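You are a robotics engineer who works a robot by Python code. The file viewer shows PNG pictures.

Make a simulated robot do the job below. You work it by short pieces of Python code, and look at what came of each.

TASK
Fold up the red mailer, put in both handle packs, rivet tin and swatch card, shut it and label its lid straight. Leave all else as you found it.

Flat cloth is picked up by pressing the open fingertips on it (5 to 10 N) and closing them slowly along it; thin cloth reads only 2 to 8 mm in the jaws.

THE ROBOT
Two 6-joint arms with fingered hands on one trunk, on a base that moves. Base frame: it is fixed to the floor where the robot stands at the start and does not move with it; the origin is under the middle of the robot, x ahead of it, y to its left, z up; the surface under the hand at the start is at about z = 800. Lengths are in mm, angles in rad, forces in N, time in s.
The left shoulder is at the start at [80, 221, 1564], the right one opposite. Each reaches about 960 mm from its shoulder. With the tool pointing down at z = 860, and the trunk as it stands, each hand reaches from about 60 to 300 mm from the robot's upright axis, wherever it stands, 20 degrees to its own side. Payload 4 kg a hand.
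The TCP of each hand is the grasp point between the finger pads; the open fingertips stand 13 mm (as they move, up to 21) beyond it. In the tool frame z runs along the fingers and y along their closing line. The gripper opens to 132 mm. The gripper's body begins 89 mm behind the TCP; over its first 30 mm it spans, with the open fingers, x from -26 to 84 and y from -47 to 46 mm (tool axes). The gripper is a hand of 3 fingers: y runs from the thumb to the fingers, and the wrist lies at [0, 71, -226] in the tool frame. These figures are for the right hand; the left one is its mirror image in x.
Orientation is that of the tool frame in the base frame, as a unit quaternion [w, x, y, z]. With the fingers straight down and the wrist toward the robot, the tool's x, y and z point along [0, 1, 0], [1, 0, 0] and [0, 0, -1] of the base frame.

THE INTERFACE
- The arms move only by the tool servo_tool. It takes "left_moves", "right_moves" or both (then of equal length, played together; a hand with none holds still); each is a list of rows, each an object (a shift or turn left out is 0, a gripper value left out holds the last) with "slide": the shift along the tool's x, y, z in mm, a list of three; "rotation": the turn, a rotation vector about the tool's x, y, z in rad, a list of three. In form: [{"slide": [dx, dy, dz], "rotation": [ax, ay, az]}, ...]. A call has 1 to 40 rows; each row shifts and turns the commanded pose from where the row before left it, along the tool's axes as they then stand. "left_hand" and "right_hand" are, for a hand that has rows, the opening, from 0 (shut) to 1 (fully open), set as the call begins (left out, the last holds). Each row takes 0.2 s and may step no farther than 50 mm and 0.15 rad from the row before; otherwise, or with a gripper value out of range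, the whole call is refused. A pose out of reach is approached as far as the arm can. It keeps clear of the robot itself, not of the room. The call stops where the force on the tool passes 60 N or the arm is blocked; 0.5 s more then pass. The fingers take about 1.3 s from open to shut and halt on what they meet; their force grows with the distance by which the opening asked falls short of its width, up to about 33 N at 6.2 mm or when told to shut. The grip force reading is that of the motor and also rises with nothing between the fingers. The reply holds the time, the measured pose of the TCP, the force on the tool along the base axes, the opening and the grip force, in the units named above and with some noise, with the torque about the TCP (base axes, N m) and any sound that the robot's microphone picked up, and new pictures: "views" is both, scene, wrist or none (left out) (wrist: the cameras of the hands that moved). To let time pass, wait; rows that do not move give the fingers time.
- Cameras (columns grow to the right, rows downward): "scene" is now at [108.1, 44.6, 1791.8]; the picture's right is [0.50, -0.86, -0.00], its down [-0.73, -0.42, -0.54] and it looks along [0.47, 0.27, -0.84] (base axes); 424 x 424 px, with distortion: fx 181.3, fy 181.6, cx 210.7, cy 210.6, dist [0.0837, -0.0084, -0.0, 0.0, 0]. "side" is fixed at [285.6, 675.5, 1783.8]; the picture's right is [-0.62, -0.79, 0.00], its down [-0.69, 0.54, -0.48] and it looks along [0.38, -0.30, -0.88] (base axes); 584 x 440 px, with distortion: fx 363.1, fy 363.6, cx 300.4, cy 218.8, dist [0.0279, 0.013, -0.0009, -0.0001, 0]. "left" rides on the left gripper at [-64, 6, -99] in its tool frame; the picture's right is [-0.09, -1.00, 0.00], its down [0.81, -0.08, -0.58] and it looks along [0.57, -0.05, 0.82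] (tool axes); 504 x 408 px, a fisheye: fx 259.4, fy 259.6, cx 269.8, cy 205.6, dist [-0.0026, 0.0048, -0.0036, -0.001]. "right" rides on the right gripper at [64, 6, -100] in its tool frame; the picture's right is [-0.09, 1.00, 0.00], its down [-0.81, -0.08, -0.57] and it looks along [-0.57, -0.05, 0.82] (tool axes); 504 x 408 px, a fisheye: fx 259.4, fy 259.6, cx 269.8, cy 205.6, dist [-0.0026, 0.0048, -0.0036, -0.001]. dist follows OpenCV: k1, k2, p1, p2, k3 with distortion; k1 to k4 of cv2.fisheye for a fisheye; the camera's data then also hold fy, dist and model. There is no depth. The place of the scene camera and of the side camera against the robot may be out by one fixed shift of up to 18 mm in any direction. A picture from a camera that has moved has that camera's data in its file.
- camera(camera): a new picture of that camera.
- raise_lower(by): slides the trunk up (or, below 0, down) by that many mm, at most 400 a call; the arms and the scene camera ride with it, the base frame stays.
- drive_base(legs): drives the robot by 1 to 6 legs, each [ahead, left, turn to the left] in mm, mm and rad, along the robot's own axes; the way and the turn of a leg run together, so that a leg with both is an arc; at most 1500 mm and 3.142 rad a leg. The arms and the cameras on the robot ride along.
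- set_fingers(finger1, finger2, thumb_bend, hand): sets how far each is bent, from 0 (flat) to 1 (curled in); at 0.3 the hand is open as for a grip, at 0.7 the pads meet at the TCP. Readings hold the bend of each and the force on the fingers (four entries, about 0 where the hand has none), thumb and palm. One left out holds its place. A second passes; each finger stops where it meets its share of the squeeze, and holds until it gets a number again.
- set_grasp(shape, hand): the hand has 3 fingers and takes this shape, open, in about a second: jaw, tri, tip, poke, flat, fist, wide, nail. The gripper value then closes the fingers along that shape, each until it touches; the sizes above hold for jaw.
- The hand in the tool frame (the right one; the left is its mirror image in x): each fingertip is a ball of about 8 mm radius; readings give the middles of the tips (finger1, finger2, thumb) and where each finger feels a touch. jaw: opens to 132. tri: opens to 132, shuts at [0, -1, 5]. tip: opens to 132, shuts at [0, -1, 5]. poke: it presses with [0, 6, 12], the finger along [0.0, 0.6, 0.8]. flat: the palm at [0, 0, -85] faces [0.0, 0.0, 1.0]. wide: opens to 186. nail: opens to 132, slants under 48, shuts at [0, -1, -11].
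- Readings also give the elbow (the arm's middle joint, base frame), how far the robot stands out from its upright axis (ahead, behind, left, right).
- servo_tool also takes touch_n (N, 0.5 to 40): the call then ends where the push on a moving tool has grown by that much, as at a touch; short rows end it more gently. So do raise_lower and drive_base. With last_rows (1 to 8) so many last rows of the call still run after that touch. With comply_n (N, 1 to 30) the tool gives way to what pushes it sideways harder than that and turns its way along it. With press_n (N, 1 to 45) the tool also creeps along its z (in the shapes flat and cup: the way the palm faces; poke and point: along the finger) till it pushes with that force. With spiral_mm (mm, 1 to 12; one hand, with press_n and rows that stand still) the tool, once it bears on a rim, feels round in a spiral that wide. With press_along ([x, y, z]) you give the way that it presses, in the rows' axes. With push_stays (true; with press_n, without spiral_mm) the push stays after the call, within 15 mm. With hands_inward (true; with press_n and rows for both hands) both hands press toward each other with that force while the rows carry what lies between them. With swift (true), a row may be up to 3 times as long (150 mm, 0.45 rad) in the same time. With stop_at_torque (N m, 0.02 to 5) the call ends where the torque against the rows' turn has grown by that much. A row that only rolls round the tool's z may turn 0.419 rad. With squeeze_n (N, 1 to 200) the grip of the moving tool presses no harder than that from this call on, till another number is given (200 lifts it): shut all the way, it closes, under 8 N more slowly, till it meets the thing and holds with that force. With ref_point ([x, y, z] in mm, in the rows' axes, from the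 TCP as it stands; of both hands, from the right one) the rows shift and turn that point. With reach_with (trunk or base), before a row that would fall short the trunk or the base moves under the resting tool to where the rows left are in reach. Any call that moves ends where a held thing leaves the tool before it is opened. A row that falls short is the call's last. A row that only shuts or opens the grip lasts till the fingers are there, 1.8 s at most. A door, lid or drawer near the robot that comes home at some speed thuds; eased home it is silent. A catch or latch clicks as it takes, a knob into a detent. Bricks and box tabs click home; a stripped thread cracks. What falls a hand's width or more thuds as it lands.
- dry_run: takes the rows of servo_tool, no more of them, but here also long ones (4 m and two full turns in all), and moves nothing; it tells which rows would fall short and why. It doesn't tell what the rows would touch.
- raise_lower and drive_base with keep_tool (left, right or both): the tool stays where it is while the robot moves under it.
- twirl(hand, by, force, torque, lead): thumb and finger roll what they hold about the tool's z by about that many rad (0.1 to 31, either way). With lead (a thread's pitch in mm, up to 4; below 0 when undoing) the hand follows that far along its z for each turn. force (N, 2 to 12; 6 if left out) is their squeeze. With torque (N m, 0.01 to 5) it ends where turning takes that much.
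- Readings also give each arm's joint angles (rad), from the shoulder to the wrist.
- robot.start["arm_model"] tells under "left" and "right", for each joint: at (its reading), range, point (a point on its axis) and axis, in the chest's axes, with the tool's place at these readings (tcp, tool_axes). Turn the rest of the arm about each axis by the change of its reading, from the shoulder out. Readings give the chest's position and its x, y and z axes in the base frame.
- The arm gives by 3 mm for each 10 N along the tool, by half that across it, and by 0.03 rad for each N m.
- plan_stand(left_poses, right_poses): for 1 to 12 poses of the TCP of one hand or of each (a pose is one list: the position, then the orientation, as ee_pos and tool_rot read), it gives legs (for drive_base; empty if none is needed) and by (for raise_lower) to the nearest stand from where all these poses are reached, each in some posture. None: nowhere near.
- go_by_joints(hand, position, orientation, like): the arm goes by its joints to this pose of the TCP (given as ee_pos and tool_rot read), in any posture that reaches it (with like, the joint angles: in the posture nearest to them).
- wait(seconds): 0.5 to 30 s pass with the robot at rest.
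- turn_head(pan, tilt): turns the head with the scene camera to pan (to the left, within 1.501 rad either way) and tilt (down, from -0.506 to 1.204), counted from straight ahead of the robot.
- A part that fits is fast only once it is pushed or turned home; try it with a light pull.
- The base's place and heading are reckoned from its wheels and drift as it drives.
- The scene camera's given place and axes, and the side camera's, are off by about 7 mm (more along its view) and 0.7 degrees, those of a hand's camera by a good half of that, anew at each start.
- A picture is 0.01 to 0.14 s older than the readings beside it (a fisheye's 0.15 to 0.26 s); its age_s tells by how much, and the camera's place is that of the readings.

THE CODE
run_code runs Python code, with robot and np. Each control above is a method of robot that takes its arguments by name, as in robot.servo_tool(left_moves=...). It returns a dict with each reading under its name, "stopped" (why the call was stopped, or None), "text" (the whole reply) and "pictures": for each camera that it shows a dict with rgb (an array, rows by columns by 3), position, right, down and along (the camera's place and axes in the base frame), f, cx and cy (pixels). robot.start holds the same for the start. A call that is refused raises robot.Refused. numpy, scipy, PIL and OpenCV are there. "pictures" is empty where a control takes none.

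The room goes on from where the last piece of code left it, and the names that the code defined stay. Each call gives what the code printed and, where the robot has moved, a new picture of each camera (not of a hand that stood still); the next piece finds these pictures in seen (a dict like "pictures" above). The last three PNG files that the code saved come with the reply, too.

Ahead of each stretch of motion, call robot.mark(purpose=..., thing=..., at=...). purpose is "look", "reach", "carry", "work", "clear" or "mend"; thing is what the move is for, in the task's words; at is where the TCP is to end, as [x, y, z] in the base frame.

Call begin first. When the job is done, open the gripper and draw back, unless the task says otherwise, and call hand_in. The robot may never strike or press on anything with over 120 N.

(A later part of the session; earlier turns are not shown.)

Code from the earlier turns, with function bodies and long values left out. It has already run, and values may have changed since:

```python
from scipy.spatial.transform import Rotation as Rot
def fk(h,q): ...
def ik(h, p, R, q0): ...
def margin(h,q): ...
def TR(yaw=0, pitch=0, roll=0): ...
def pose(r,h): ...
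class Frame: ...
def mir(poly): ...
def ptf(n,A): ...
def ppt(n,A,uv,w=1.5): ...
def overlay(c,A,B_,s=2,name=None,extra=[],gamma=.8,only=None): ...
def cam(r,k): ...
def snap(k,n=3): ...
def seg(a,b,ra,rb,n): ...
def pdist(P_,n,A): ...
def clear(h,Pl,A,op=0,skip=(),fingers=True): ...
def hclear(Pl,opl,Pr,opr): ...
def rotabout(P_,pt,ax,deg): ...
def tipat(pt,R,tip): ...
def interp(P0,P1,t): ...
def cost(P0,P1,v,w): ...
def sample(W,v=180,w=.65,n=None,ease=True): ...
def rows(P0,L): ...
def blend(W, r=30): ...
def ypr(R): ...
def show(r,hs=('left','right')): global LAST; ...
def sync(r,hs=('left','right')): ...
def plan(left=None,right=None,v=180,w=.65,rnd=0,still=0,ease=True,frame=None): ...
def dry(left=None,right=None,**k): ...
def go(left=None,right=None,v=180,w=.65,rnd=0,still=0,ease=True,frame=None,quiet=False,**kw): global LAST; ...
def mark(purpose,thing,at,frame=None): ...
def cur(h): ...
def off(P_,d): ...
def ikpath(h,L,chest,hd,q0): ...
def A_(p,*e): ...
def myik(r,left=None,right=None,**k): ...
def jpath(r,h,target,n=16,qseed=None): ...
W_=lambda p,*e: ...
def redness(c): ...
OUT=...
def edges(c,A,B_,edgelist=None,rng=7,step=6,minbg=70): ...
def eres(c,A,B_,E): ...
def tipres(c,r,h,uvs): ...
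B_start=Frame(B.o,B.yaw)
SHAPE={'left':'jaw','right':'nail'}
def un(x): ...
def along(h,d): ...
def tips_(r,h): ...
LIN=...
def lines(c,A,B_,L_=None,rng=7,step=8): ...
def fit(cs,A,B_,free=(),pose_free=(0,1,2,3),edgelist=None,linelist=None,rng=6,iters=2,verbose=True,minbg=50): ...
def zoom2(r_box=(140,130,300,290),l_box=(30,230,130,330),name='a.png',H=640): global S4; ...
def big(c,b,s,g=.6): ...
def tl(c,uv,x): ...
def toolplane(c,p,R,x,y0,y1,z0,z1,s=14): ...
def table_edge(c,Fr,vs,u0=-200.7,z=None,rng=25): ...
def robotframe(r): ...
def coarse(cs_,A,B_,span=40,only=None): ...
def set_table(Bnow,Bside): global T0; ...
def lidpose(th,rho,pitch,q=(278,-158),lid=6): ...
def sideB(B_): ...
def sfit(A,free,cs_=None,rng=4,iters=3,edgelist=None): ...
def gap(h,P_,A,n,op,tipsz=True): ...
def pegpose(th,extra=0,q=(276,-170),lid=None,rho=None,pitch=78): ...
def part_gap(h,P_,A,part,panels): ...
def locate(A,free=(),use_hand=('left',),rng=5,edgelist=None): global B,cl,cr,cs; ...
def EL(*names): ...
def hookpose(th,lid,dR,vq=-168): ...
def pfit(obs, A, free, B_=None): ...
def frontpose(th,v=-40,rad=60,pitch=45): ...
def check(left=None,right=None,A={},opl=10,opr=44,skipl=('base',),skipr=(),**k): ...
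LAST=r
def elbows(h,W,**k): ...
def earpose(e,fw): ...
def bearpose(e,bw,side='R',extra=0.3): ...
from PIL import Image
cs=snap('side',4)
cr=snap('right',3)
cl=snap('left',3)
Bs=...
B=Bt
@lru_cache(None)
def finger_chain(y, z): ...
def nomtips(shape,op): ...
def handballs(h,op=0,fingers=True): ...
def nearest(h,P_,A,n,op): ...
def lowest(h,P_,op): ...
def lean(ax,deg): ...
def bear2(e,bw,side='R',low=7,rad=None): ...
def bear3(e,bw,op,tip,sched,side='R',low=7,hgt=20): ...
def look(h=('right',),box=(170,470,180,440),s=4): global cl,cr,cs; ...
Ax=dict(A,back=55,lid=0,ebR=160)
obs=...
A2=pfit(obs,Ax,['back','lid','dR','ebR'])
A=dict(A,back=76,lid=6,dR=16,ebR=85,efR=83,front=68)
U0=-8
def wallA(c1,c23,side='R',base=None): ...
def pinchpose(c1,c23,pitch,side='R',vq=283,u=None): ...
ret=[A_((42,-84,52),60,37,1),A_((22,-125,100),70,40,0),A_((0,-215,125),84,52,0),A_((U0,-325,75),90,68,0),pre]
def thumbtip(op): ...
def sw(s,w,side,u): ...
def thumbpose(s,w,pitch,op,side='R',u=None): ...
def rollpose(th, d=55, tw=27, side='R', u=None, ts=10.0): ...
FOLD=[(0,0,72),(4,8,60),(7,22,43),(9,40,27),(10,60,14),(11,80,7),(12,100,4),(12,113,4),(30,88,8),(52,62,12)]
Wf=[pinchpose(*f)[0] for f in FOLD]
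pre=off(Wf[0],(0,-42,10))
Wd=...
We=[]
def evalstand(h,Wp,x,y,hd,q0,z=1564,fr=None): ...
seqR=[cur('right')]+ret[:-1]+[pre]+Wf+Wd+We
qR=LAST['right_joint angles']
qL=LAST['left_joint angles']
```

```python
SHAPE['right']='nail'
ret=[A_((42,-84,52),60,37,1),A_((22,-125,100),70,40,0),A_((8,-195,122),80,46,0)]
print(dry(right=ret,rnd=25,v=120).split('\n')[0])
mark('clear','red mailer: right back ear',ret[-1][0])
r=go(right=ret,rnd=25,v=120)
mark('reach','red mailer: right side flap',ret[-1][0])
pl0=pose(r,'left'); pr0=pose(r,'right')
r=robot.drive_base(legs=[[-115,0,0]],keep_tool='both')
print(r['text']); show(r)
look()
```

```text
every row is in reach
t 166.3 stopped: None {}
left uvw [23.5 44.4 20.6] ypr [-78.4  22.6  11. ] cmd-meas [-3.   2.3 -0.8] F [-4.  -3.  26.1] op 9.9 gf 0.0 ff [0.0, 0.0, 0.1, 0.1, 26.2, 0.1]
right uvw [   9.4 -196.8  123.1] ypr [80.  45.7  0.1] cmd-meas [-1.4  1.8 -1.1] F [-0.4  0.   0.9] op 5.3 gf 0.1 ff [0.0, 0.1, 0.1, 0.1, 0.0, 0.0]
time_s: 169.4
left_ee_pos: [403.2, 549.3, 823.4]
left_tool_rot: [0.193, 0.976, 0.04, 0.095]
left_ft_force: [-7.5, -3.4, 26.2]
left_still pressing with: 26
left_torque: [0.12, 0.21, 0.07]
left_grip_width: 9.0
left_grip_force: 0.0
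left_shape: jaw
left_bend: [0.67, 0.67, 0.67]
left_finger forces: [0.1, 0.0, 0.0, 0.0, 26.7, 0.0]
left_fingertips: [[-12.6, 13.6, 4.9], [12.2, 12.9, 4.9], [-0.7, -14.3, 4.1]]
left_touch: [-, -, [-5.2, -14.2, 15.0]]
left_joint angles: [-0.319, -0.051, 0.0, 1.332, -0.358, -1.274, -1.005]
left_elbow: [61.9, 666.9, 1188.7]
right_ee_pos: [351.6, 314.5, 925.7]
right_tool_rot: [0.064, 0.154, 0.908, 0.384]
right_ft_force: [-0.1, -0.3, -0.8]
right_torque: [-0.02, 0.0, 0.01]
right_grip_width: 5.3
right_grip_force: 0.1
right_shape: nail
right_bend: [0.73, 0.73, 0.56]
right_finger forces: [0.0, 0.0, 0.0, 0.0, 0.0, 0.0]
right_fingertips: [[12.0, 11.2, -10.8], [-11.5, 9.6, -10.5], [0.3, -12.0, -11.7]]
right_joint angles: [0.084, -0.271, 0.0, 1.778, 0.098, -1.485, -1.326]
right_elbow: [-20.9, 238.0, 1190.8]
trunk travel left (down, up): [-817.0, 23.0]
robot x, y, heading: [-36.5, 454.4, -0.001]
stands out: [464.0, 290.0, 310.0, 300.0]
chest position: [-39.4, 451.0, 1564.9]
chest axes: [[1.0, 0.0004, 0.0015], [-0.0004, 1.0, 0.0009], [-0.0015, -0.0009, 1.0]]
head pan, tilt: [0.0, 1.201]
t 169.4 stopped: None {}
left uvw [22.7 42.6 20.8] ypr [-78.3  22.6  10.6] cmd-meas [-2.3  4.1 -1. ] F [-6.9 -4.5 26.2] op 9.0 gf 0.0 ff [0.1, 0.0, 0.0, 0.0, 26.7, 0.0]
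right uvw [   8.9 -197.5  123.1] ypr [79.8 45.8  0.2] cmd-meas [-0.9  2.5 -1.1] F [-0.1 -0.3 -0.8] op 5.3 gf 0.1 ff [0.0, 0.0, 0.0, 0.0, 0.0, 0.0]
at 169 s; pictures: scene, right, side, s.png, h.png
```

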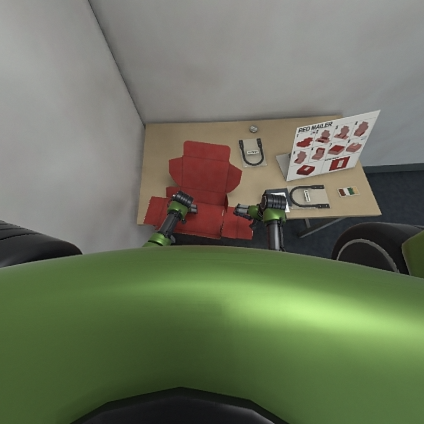

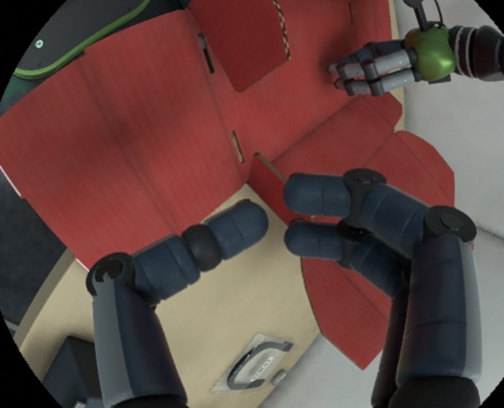

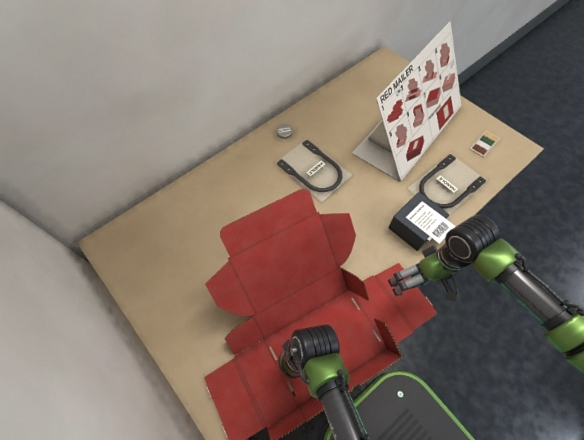

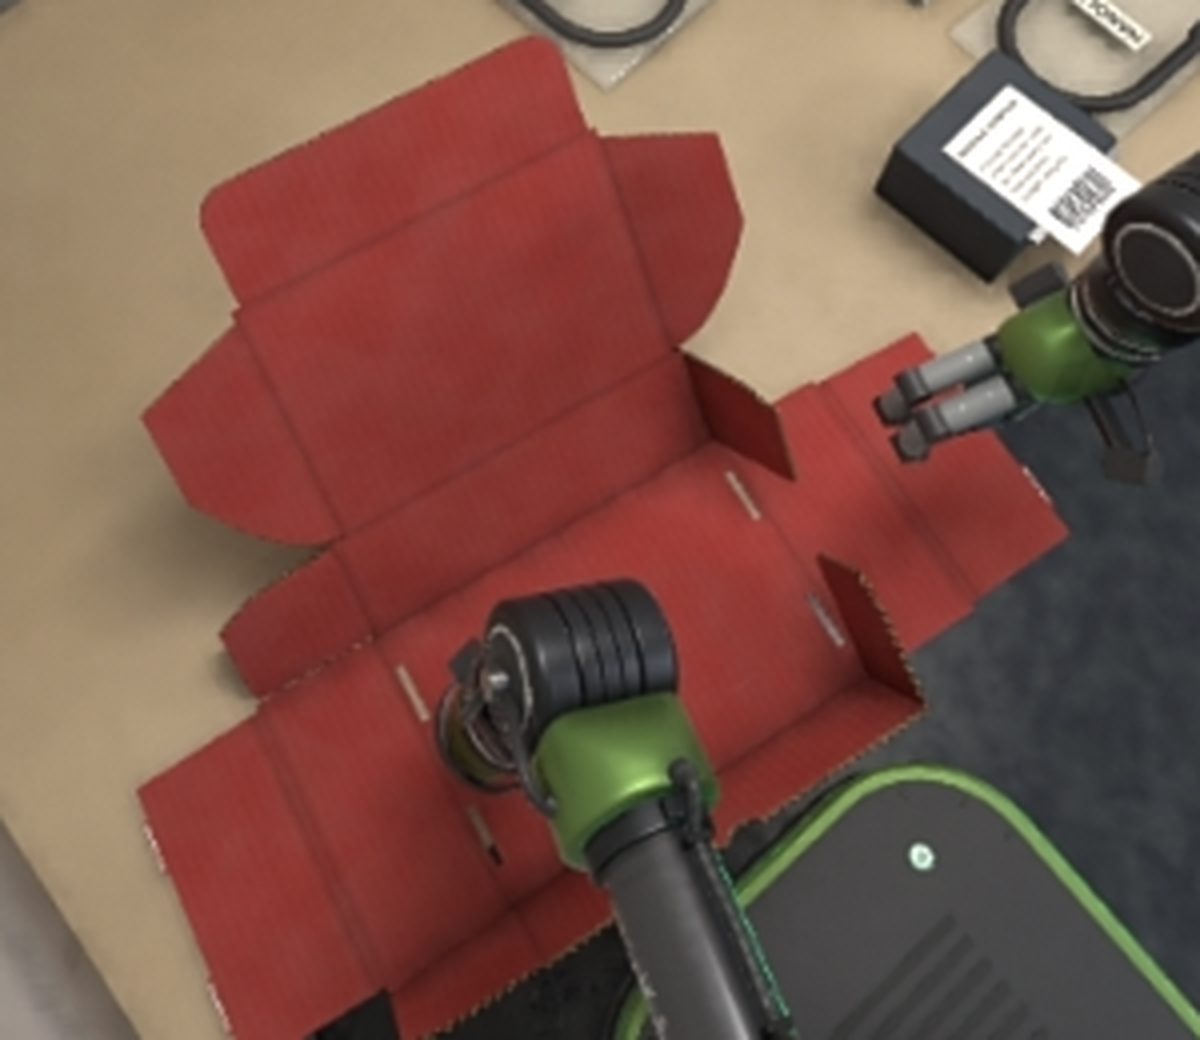

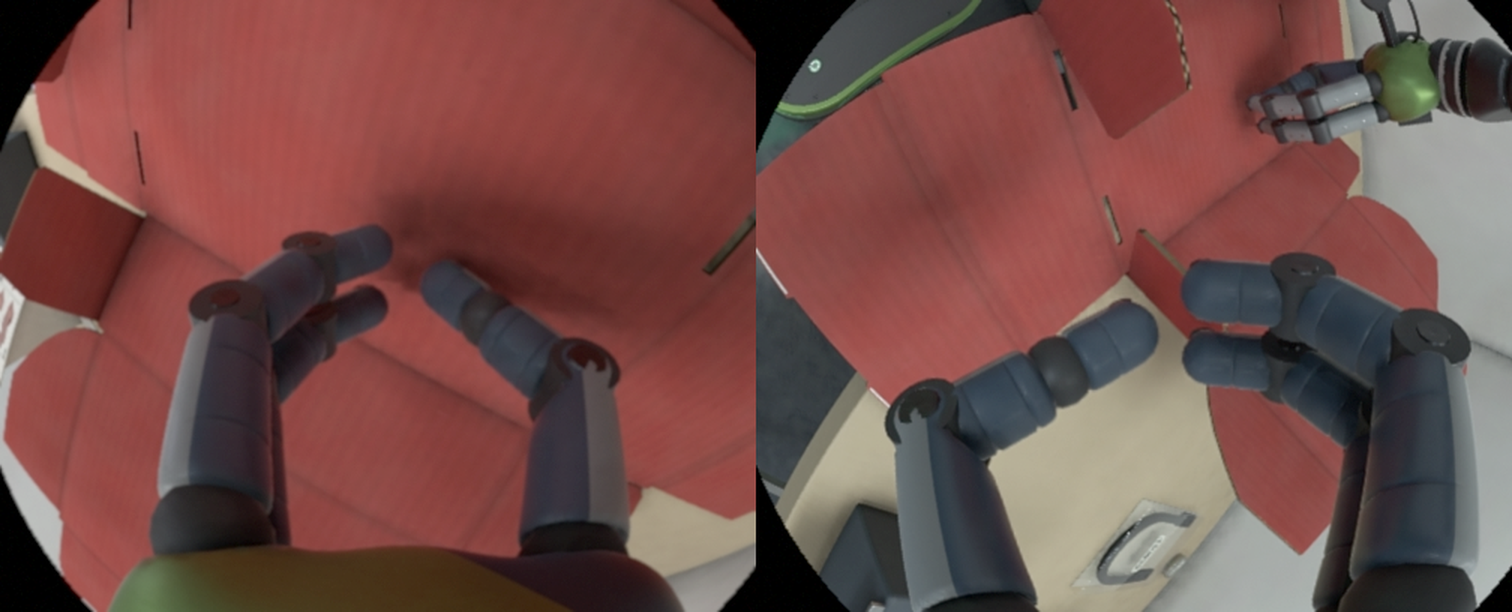

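```python
sync(LAST)
cs=snap('side',4); cr=snap('right',3); cl=snap('left',3)
Ax=dict(A,back=46,ebR=78)
A1,Bs=fit([cs],Ax,Bs,free=('front','back','efR','ebR','lid'),pose_free=(0,1,3),rng=4,linelist=[],iters=3,edgelist=EL('outR','inR','outL','inL','front','efR','efL','tuck','ebR','ebL','dL'))
A2,B2=fit([cr,cl],A1,B,free=(),pose_free=(0,1,2,3),rng=6,linelist=[],iters=3,edgelist=EL('outR','inR','outL','inL'))
print(A1,Bs.o,Bs.yaw,B_start.l(Bs.o)); print(B2.o,B2.yaw)
overlay(cr,A1,B2,s=2,name='r.png'); overlay(cl,A1,B2,s=2,name='l.png')
im=overlay(cs,A1,Bs,s=4); Image.fromarray(im[180*4:,170*4:470*4]).save('s.png')
print(LIN[:6], OUT[:5])
```

```text
fit [(182, 0.14)] d [2.7 0.6 0. ] dyaw 0.65 {'front': 65.4, 'back': 46.5, 'efR': 82.2, 'ebR': 75.1, 'lid': 6.9}
fit [(13, 0.06), (37, 0.11)] d [ 0.7 -1.6 -0.4] dyaw 0.56 {}
{'back': np.float64(46.530792134989014), 'lid': np.float64(6.936072235276869), 'dR': 16, 'front': np.float64(65.43038728635733), 'efR': np.float64(82.16629999068017), 'ebR': np.float64(75.08629448627171)} [375.1 512.8 803.8] -7.876364113935608 [-174.6   30.8    0.7]
[374.4 509.2 802.3] -8.547622125555181
[('base', (-90, -120), (-90, 120)), ('base', (90, -120), (90, 120)), ('back', (171, -115), (171, 115)), ('lid', (343.5, -110), (343.5, 110)), ('base', (-20, 130.5), (20, 130.5)), ('front', (-98, 129), (-160, 129))] [('front', (-167.5, -125), (-167.5, -15)), ('front', (-167.5, 15), (-167.5, 125)), ('tuck', (418.5, -90), (418.5, 90)), ('efL', (-96, 213.5), (-147, 213.5)), ('ebL', (96, 213.5), (147, 213.5))]
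at 169 s; pictures: r.png, l.png, s.png
```

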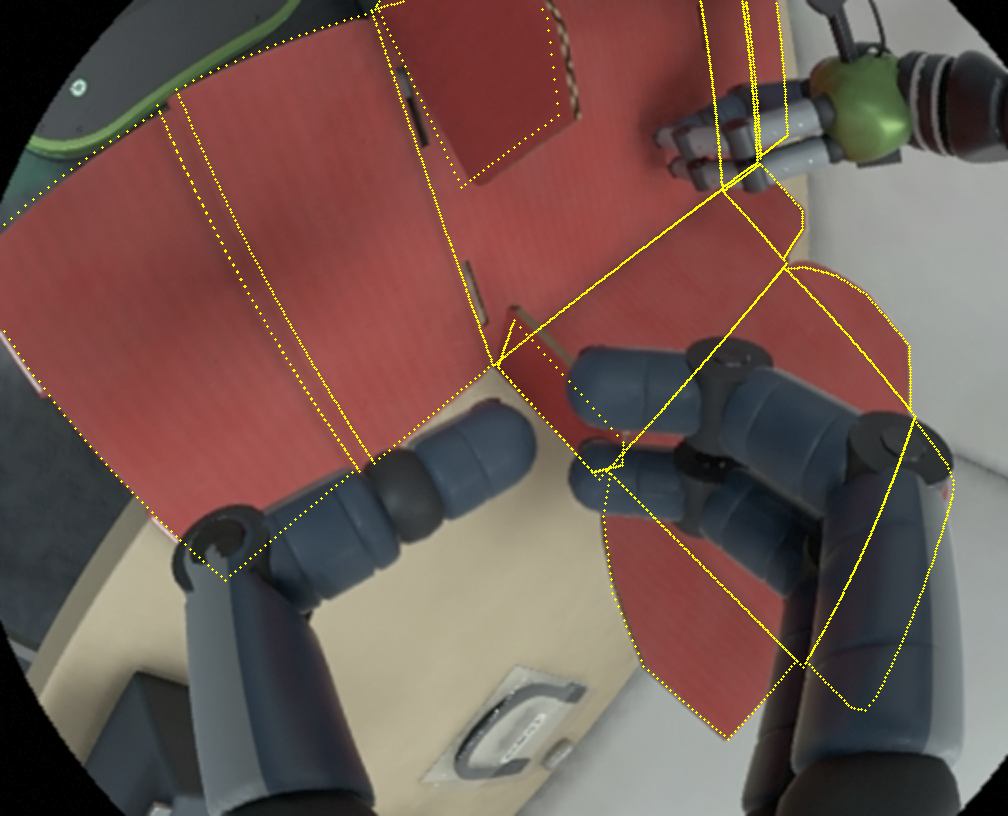

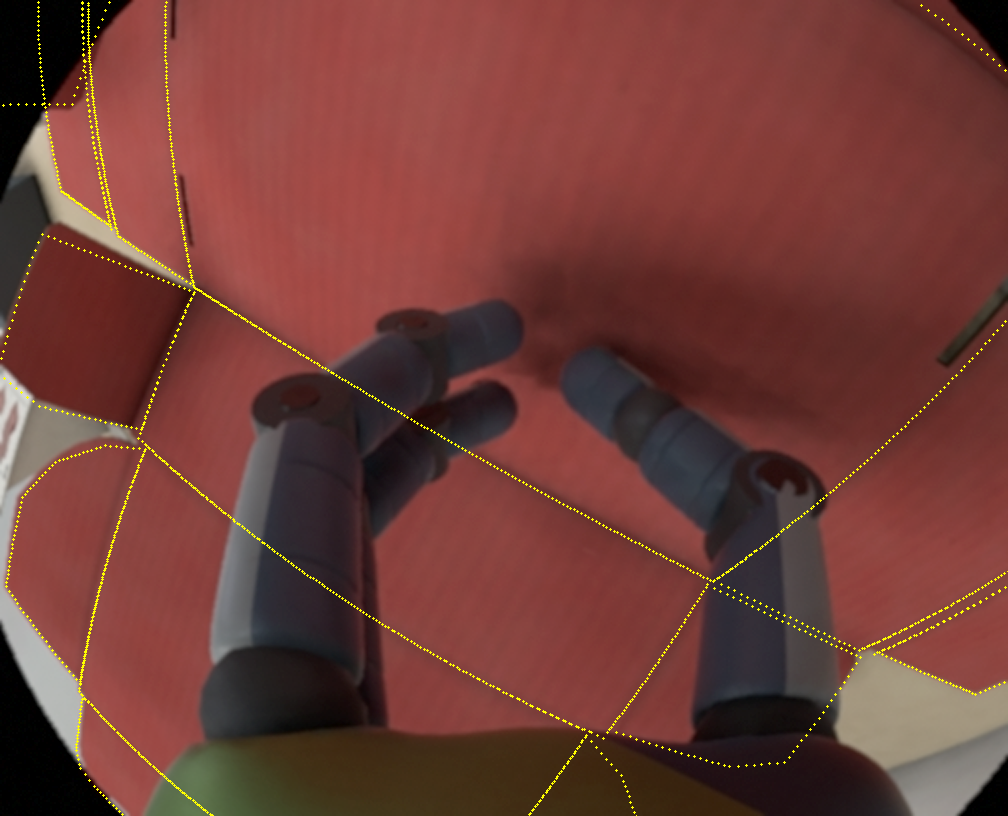

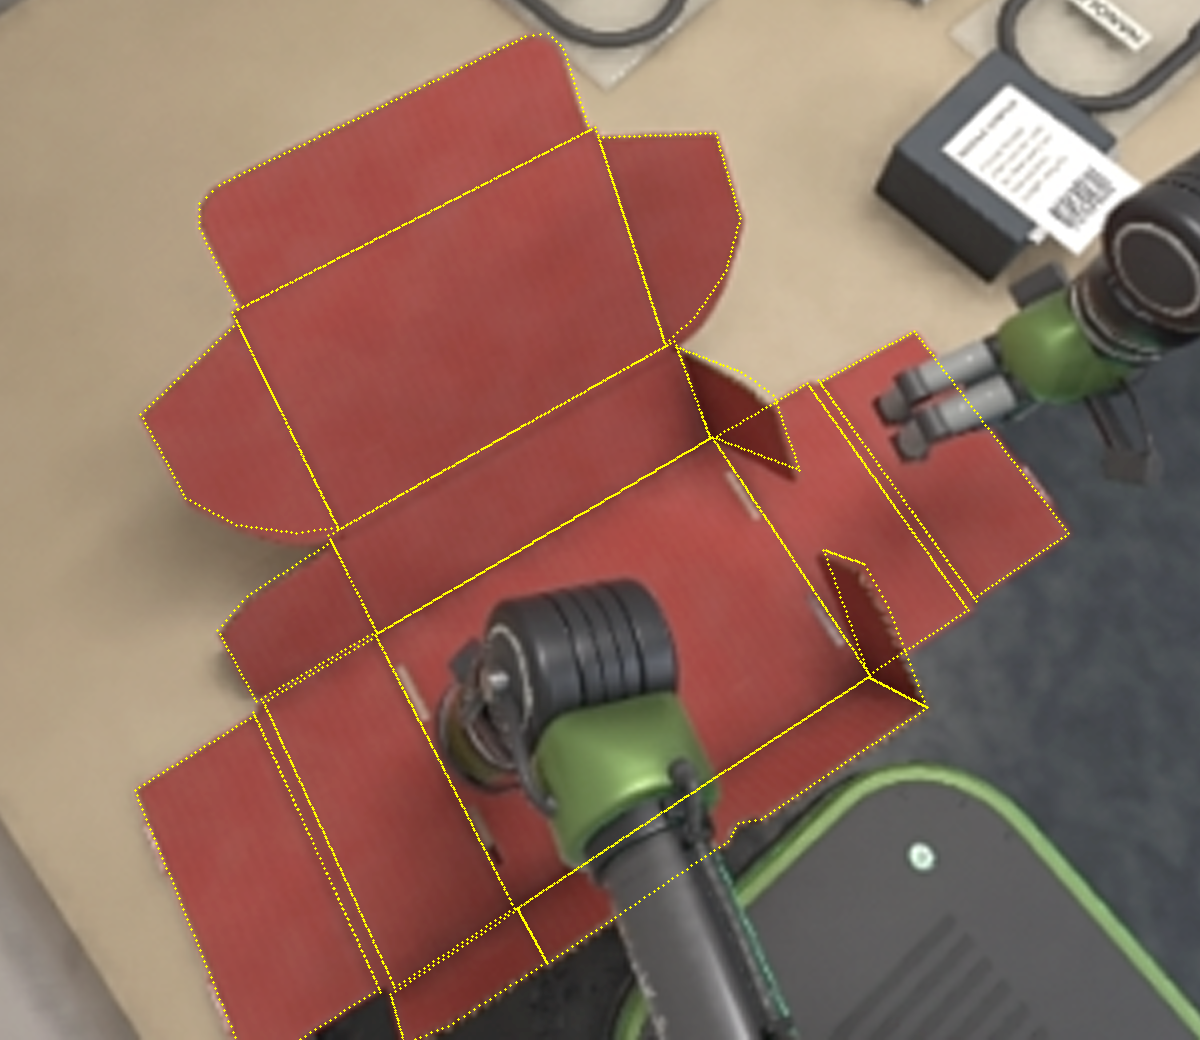

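```python
B=B2; set_table(B,Bs); A=dict(A,**{k:float(v) for k,v in A1.items()}); A.update(ebR=78,efR=85,front=67)
BAR=np.array([0,-35,-27.8])
def barpose(bw,rad=47,gap_=0,side='R'):
    g=-1 if side=='R' else 1; h='right' if side=='R' else 'left'
    A2=dict(A,back=bw); R=lean((0,-1,0),np.interp(bw,[46,70,90],[0,2,8]))@TR(-g*76,44)
    for s in np.arange(200,150,-.5):
        P_=tipat(ppt('eb'+side,A2,(s,g*(129+rad))),R,BAR)
        if nearest(h,P_,A2,'eb'+side,6)[0]<gap_: break
    return P_,A2
Wb=[]
for bw,gp in ((46,14),(46,0),(56,0),(66,0),(76,0),(88,0)):
    P_,Ae=barpose(bw,gap_=gp); Wb.append(P_)
    print(bw,P_[0].round(0),nearest('right',P_,Ae,'ebR',6),clear('right',P_,Ae,6,skip=('ebR',)),hclear(cur('left'),10,P_,6)[0])
via=A_((62,-130,140),77,45,0)
check(right=[via]+Wb[:1],A=A,opr=6,rnd=25,v=120)
print(dry(right=[via]+Wb,v=120).split('\n')[0])
```

```text
46 [135. -96. 108.] (13.588883808224665, 'thm', array([ 186., -179.,   -6.])) [(25, 'thm', 'dR'), (28, 'f2d', 'lid')] 137
46 [125. -96.  97.] (-0.4751873393629946, 'thm', array([ 173., -176.,    2.])) [(29, 'thm', 'dR'), (30, 'f2d', 'lid')] 128
56 [109. -96. 100.] (-0.49082513261931027, 'thm', array([ 173., -176.,    2.])) [(26, 'f2d', 'lid'), (29, 'thm', 'dR')] 120
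66 [ 93. -96. 101.] (-0.00840300091921975, 'thm', array([ 174., -176.,    2.])) [(14, 'cam', 'dR'), (21, 'f2d', 'lid')] 113
76 [ 76. -96.  99.] (-0.02241260109695986, 'thm', array([ 173., -176.,    2.])) [(0, 'cam', 'dR'), (18, 'f2d', 'lid')] 107
88 [ 57. -96.  92.] (-0.03718668631499966, 'thm', array([ 173., -176.,    2.])) [(-9, 'cam', 'dR'), (12, 'f2m', 'lid')] 101
R [(52, 'f2d', 'ebR'), (31, 'thd', 'ebR'), (12, 'thm', 'ebR'), (11, 'thm', 'ebR')]
hands (130, 'wrist', 'f1p')
right 0.52/5 0.50/5 0.49/5 0.48/5 0.49/5 0.51/5 0.54/5 0.57/5 0.59/5 [-0.16, 0.13, 0.0, 1.32, 0.06, -1.42, -1.02]
every row is in reach
at 169 s; pictures: scene, side
```

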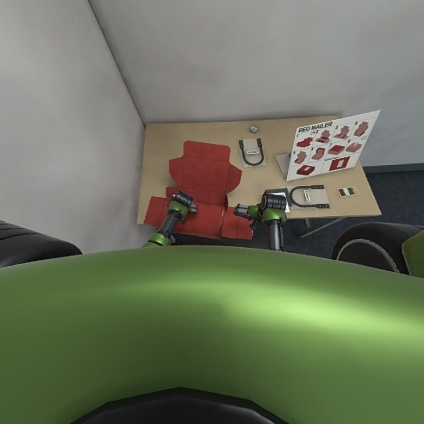

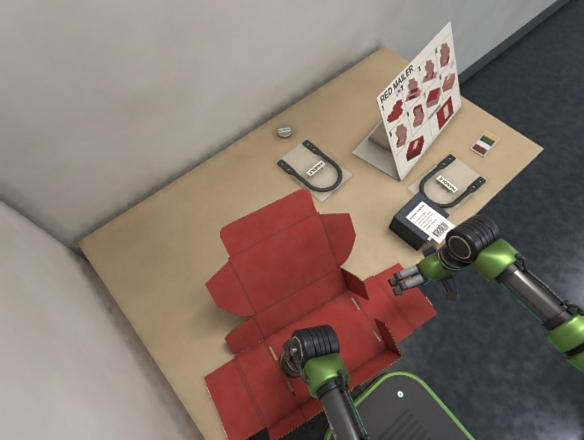

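```python
def barpose(bw,rad=51,gap_=0,side='R'):
    g=-1 if side=='R' else 1; h='right' if side=='R' else 'left'
    A2=dict(A,back=bw); R=lean((0,-1,0),np.interp(bw,[46,66,90],[0,4,18]))@TR(-g*74,44)
    for s in np.arange(200,150,-.5):
        P_=tipat(ppt('eb'+side,A2,(s,g*(129+rad))),R,BAR)
        if nearest(h,P_,A2,'eb'+side,6)[0]<gap_: break
    return P_,A2
Wb=[]
for bw,gp in ((46,12),(46,0),(56,0),(66,0),(76,0),(88,0)):
    P_,Ae=barpose(bw,gap_=gp); Wb.append(P_)
    print(bw,P_[0].round(0),nearest('right',P_,Ae,'ebR',6),clear('right',P_,Ae,6,skip=('ebR',)))
mark('mend','red mailer: stand the back wall up again',Wb[-1][0])
r=go(right=[via,Wb[0]],v=130,rnd=25,quiet=True)
r=go(right=Wb[1:],v=60,still=2,touch_n=None) if False else go(right=Wb[1:],v=60,still=2)
print(r['right_touch']); look()
```

```text
46 [133. -97. 109.] (11.743370244410396, 'thm', array([ 184., -183.,   -6.])) [(30, 'thm', 'dR'), (31, 'f2d', 'lid')]
46 [124. -97. 100.] (-0.2007048690502291, 'thm', array([ 173., -180.,    2.])) [(32, 'thm', 'dR'), (33, 'f2d', 'lid')]
56 [107. -97. 103.] (-0.21582252636139998, 'thm', array([ 173., -180.,    2.])) [(29, 'f2d', 'lid'), (32, 'thm', 'dR')]
66 [ 90. -97. 103.] (-0.23154808240732905, 'thm', array([ 173., -180.,    2.])) [(24, 'cam', 'dR'), (25, 'f2d', 'lid')]
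76 [ 73. -97. 100.] (-0.23988012970533035, 'thm', array([ 173., -180.,    2.])) [(17, 'cam', 'dR'), (23, 'f2d', 'lid')]
88 [ 54. -97.  94.] (-0.24990968238709677, 'thm', array([ 173., -180.,    2.])) [(8, 'cam', 'dR'), (21, 'f2d', 'lid')]
t 174.6 stopped: None {}
left uvw [22.1 44.8 20.5] ypr [-78.9  22.6  10.6] cmd-meas [ 0.4 -0.8  0.6] F [-6.4 -4.1 27. ] op 9.0 gf 0.0 ff [0.0, 0.1, 0.0, 0.0, 26.8, 0.1]
right uvw [ 54.5 -96.9  93.4] ypr [ 91.   46.1 -23.6] cmd-meas [-1.   0.1  0.4] F [-1.6 -1.2  3.2] op 6.2 gf 0.0 ff [0.1, 0.0, 0.1, 0.1, 3.0, 0.0]
[None, None, [3.0, -43.0, -25.2]]
at 175 s; pictures: scene, right, side, s.png, h.png
```

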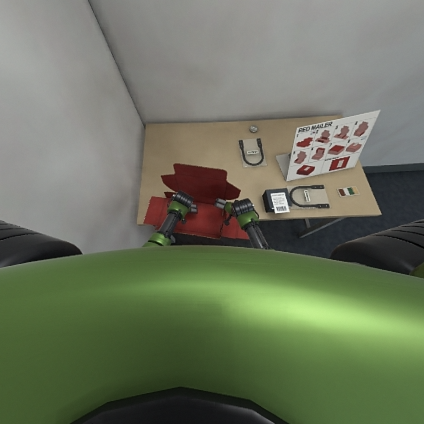

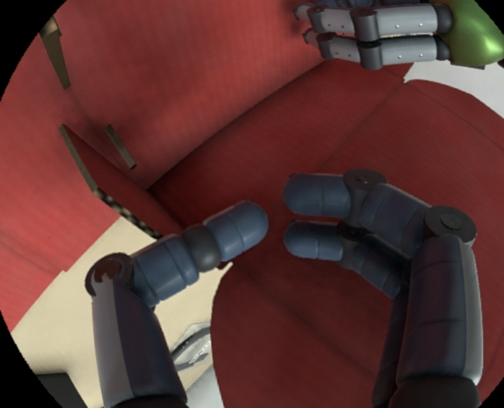

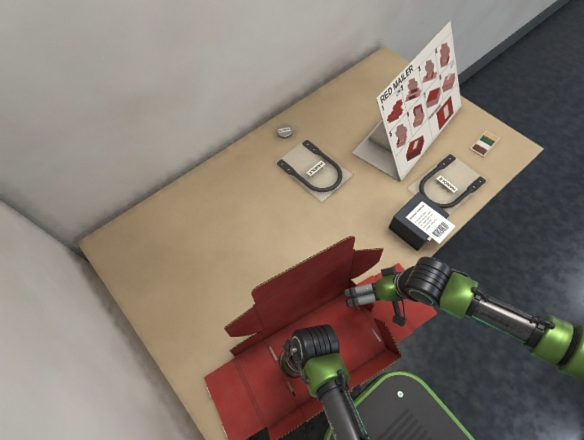

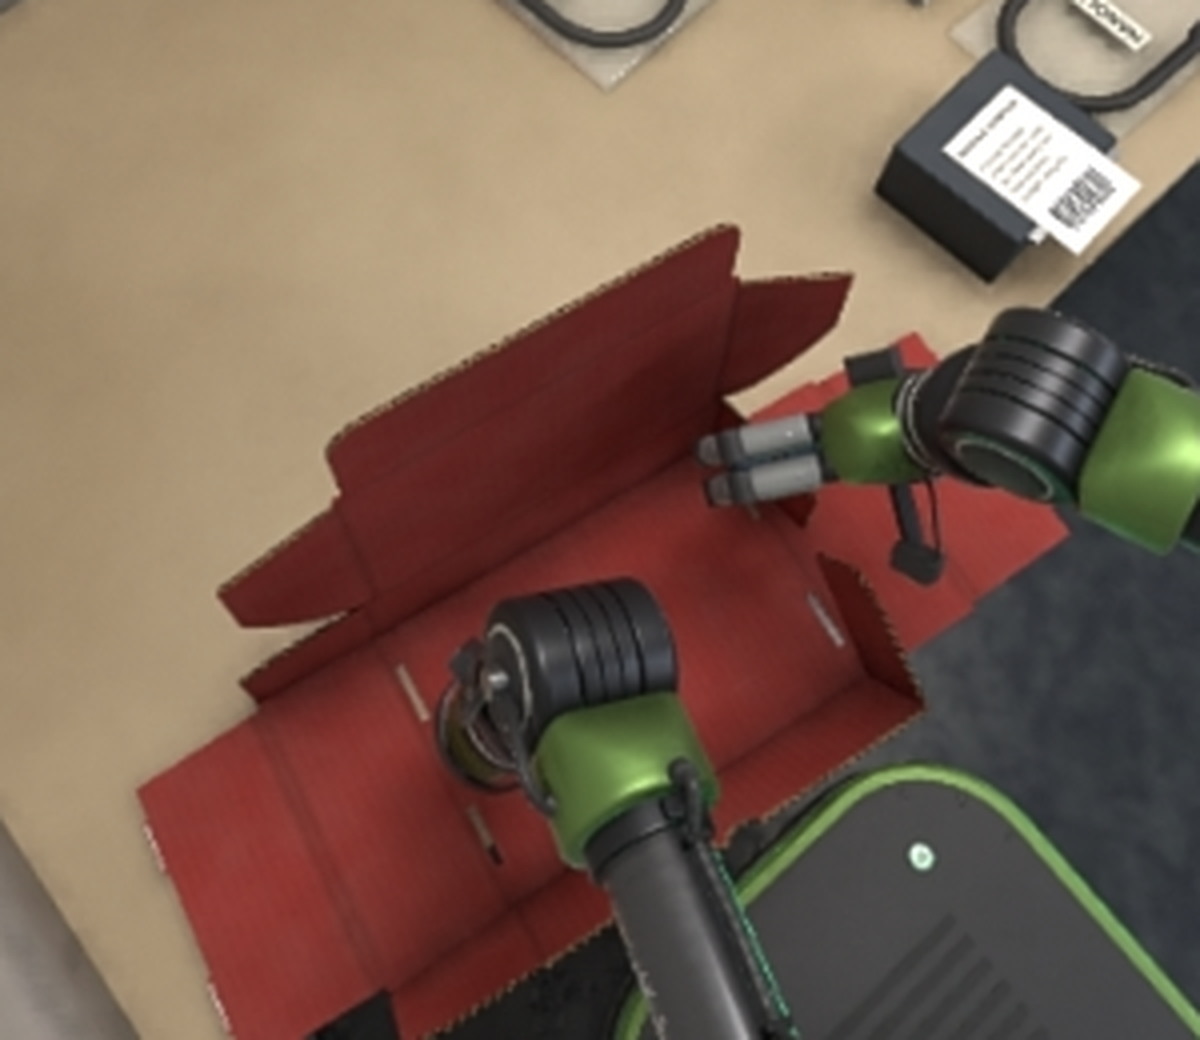

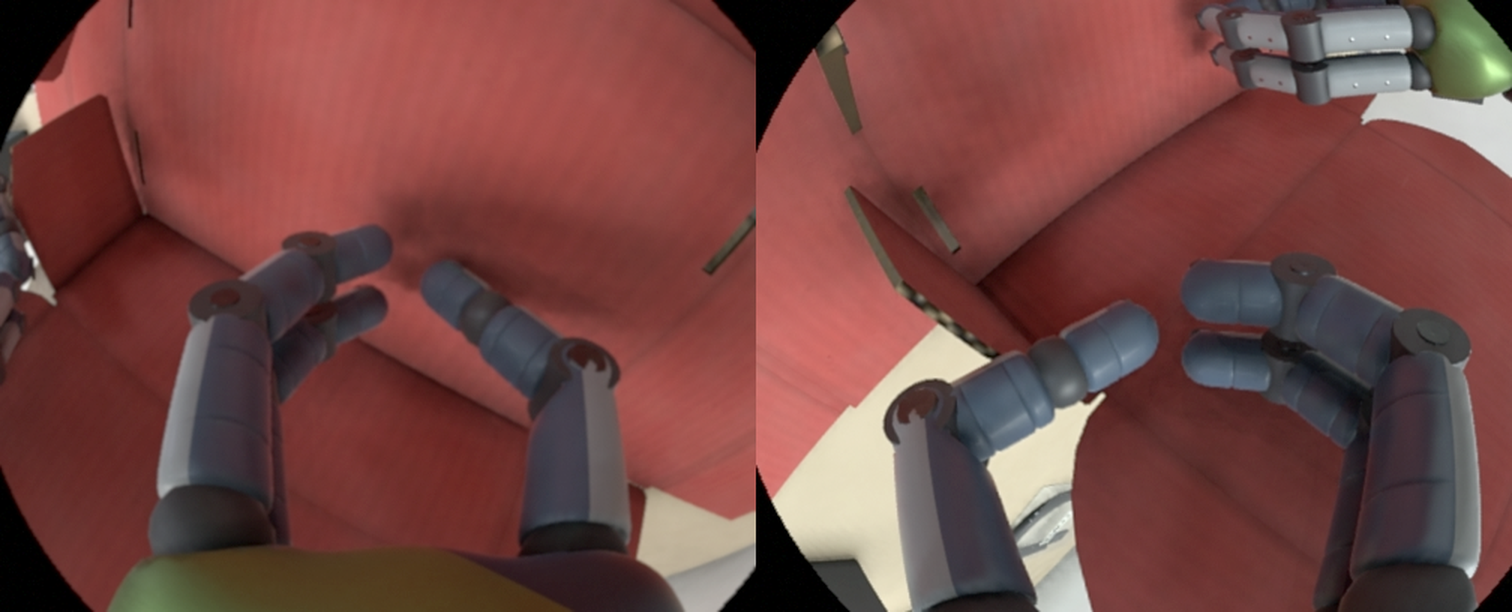

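```python
A=dict(A,back=80)
P0=cur('right')
Wf=[pinchpose(*f)[0] for f in FOLD]
pre=off(Wf[0],(0,-42,10))
ret=[off(P0,(-6,0,22)),A_((18,-170,132),86,46,-8),A_((-5,-270,105),90,58,0),A_((U0,-335,55),90,70,0),pre]
check(right=ret,A=A,opr=6,skipr=(),rnd=30,v=170)
print(dry(right=ret+Wf,v=200,w=.7).split('\n')[0])
r=go(right=[off(P0,(-2,7,-3.5))],v=30,still=1)
mark('reach','red mailer: right side flap',pre[0])
r=go(right=ret,v=170,rnd=30)
r=robot.set_grasp(shape='jaw',hand='right'); SHAPE['right']='jaw'; show(r)
look()
```

```text
R [(28, 'thm', 'ebR'), (54, 'f2d', 'dR'), (71, 'thp', 'disp'), (47, 'body', 'disp'), (17, 'cam', 'disp')]
hands (102, 'wrist', 'f1p')
right 0.88/5 0.78/5 0.67/5 0.62/5 0.59/5 0.56/5 0.53/5 0.54/5 0.58/5 0.63/6 0.58/6 [0.75, 0.21, 0.0, 0.64, 0.48, -1.23, -2.42]
every row is in reach
t 175.5 stopped: None {}
left uvw [22.6 43.9 20.7] ypr [-78.9  22.6  10.6] cmd-meas [-0.1  0.1  0.4] F [-5.9 -7.  26.3] op 11.5 gf 0.1 ff [0.0, 0.0, 0.0, 0.0, 25.7, 0.0]
right uvw [ 51.6 -89.   90.9] ypr [ 90.8  45.9 -23.5] cmd-meas [-0.  -0.8 -0.6] F [-0.8  0.3  2.3] op 5.3 gf 0.1 ff [0.2, 0.1, 0.0, 0.0, 2.8, 0.0]
t 179.1 stopped: None {}
left uvw [22.7 42.8 20.7] ypr [-78.8  22.5  10.7] cmd-meas [-0.2  1.2  0.4] F [-5.3 -4.4 26.4] op 11.3 gf 0.1 ff [0.0, 0.1, 0.0, 0.0, 25.5, 0.0]
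right uvw [  -6.4 -329.8   10.9] ypr [90.5 71.7 -0.4] cmd-meas [-1.6  0.   0.9] F [-0.1  0.2  0. ] op 4.9 gf 0.1 ff [0.0, 0.0, 0.0, 0.0, 0.1, 0.0]
t 180.0 stopped: None {}
left uvw [22.6 43.3 20.5] ypr [-78.8  22.5  10.7] cmd-meas [-0.1  0.7  0.6] F [-7.  -2.3 26.4] op 10.8 gf 0.0 ff [0.1, 0.1, 0.0, 0.0, 26.1, 0.1]
right uvw [  -6.6 -329.5   10.9] ypr [90.5 71.7 -0.4] cmd-meas [-1.4 -0.2  0.9] F [-0.   0.9 -0.1] op 130.6 gf 0.0 ff [0.0, 0.0, 0.0, 0.0, 0.1, 0.1]
at 180 s; pictures: scene, right, side, s.png, h.png
```

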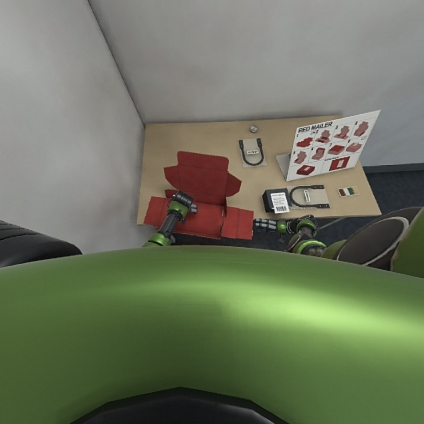

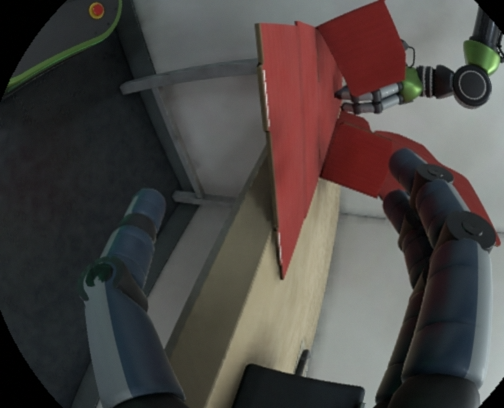

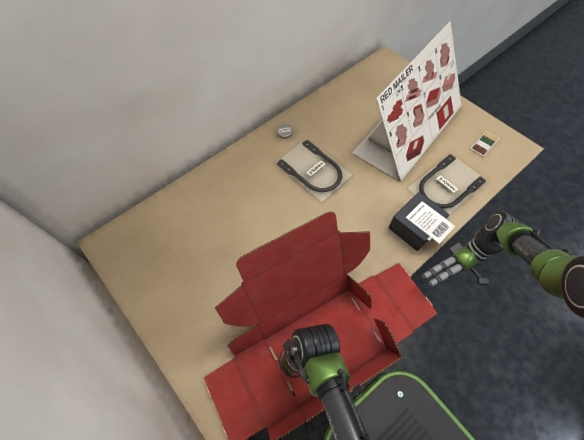

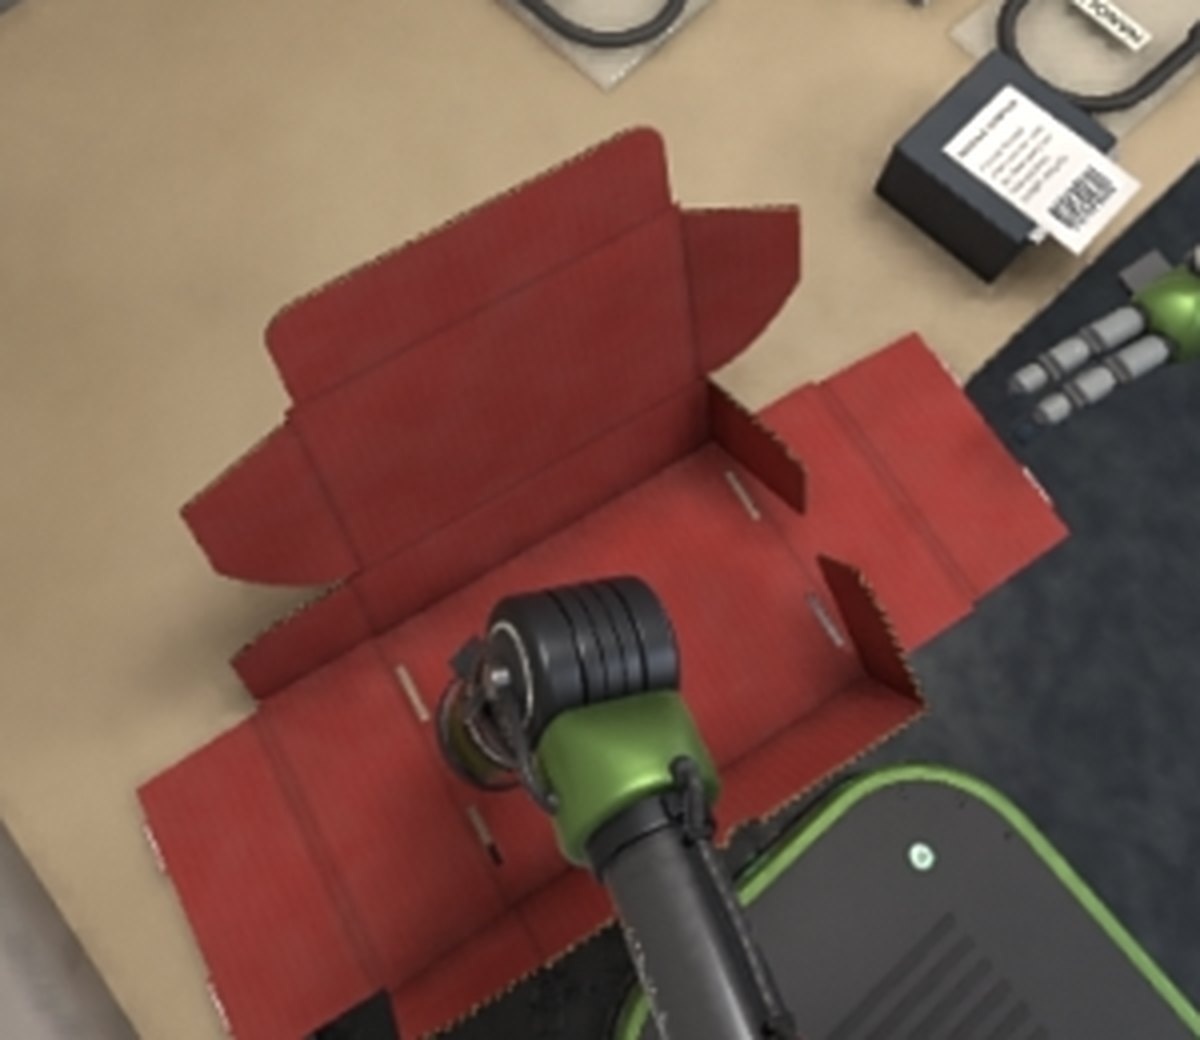

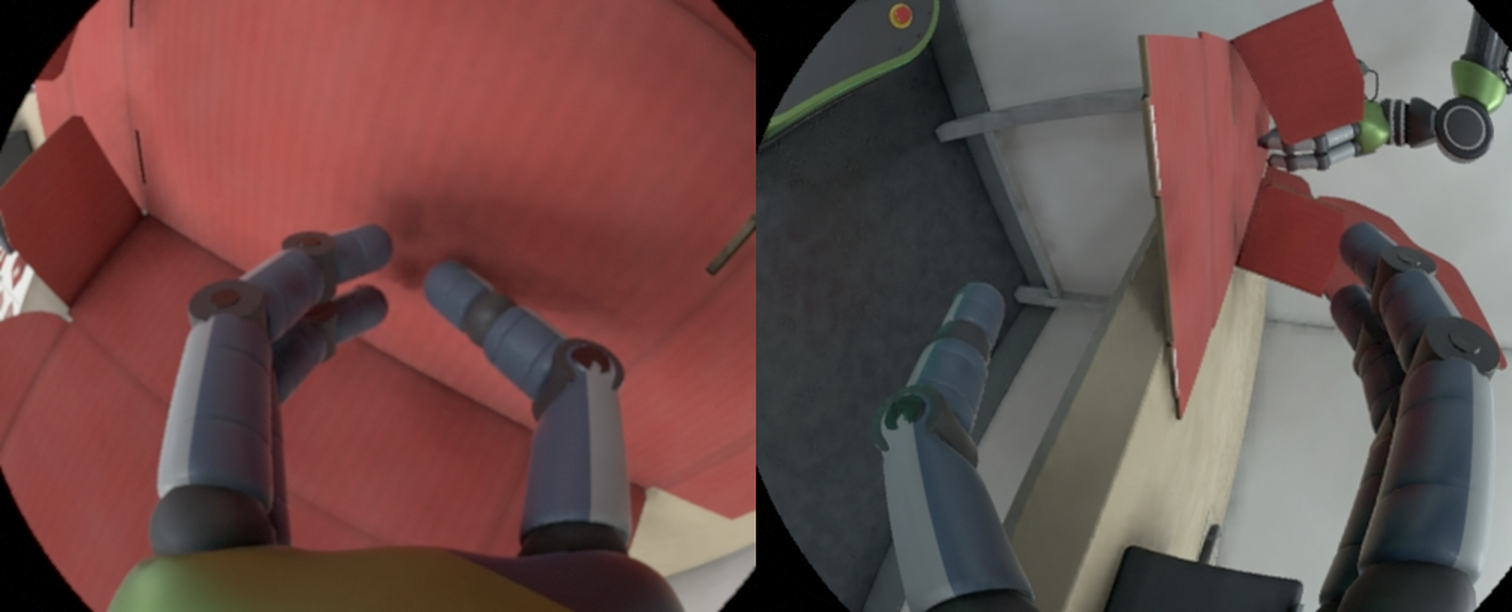

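```python
cs=snap('side',4); cr=snap('right',4)
A1,_=fit([cs],dict(A,back=68),Bs,free=('front','back','efR','ebR','lid'),pose_free=(),rng=4,linelist=[],iters=3,edgelist=EL('front','efR','efL','tuck','ebR','ebL','dL'))
overlay(cr,A1,B,s=3,name='r.png')
im=overlay(cs,A1,Bs,s=4); Image.fromarray(im[180*4:,170*4:470*4]).save('s.png')
```

```text
fit [(138, 0.1)] d [0. 0. 0.] dyaw 0.00 {'front': 65.2, 'back': 73.0, 'efR': 83.9, 'ebR': 75.1, 'lid': 0.8}
at 180 s; pictures: r.png, s.png
```

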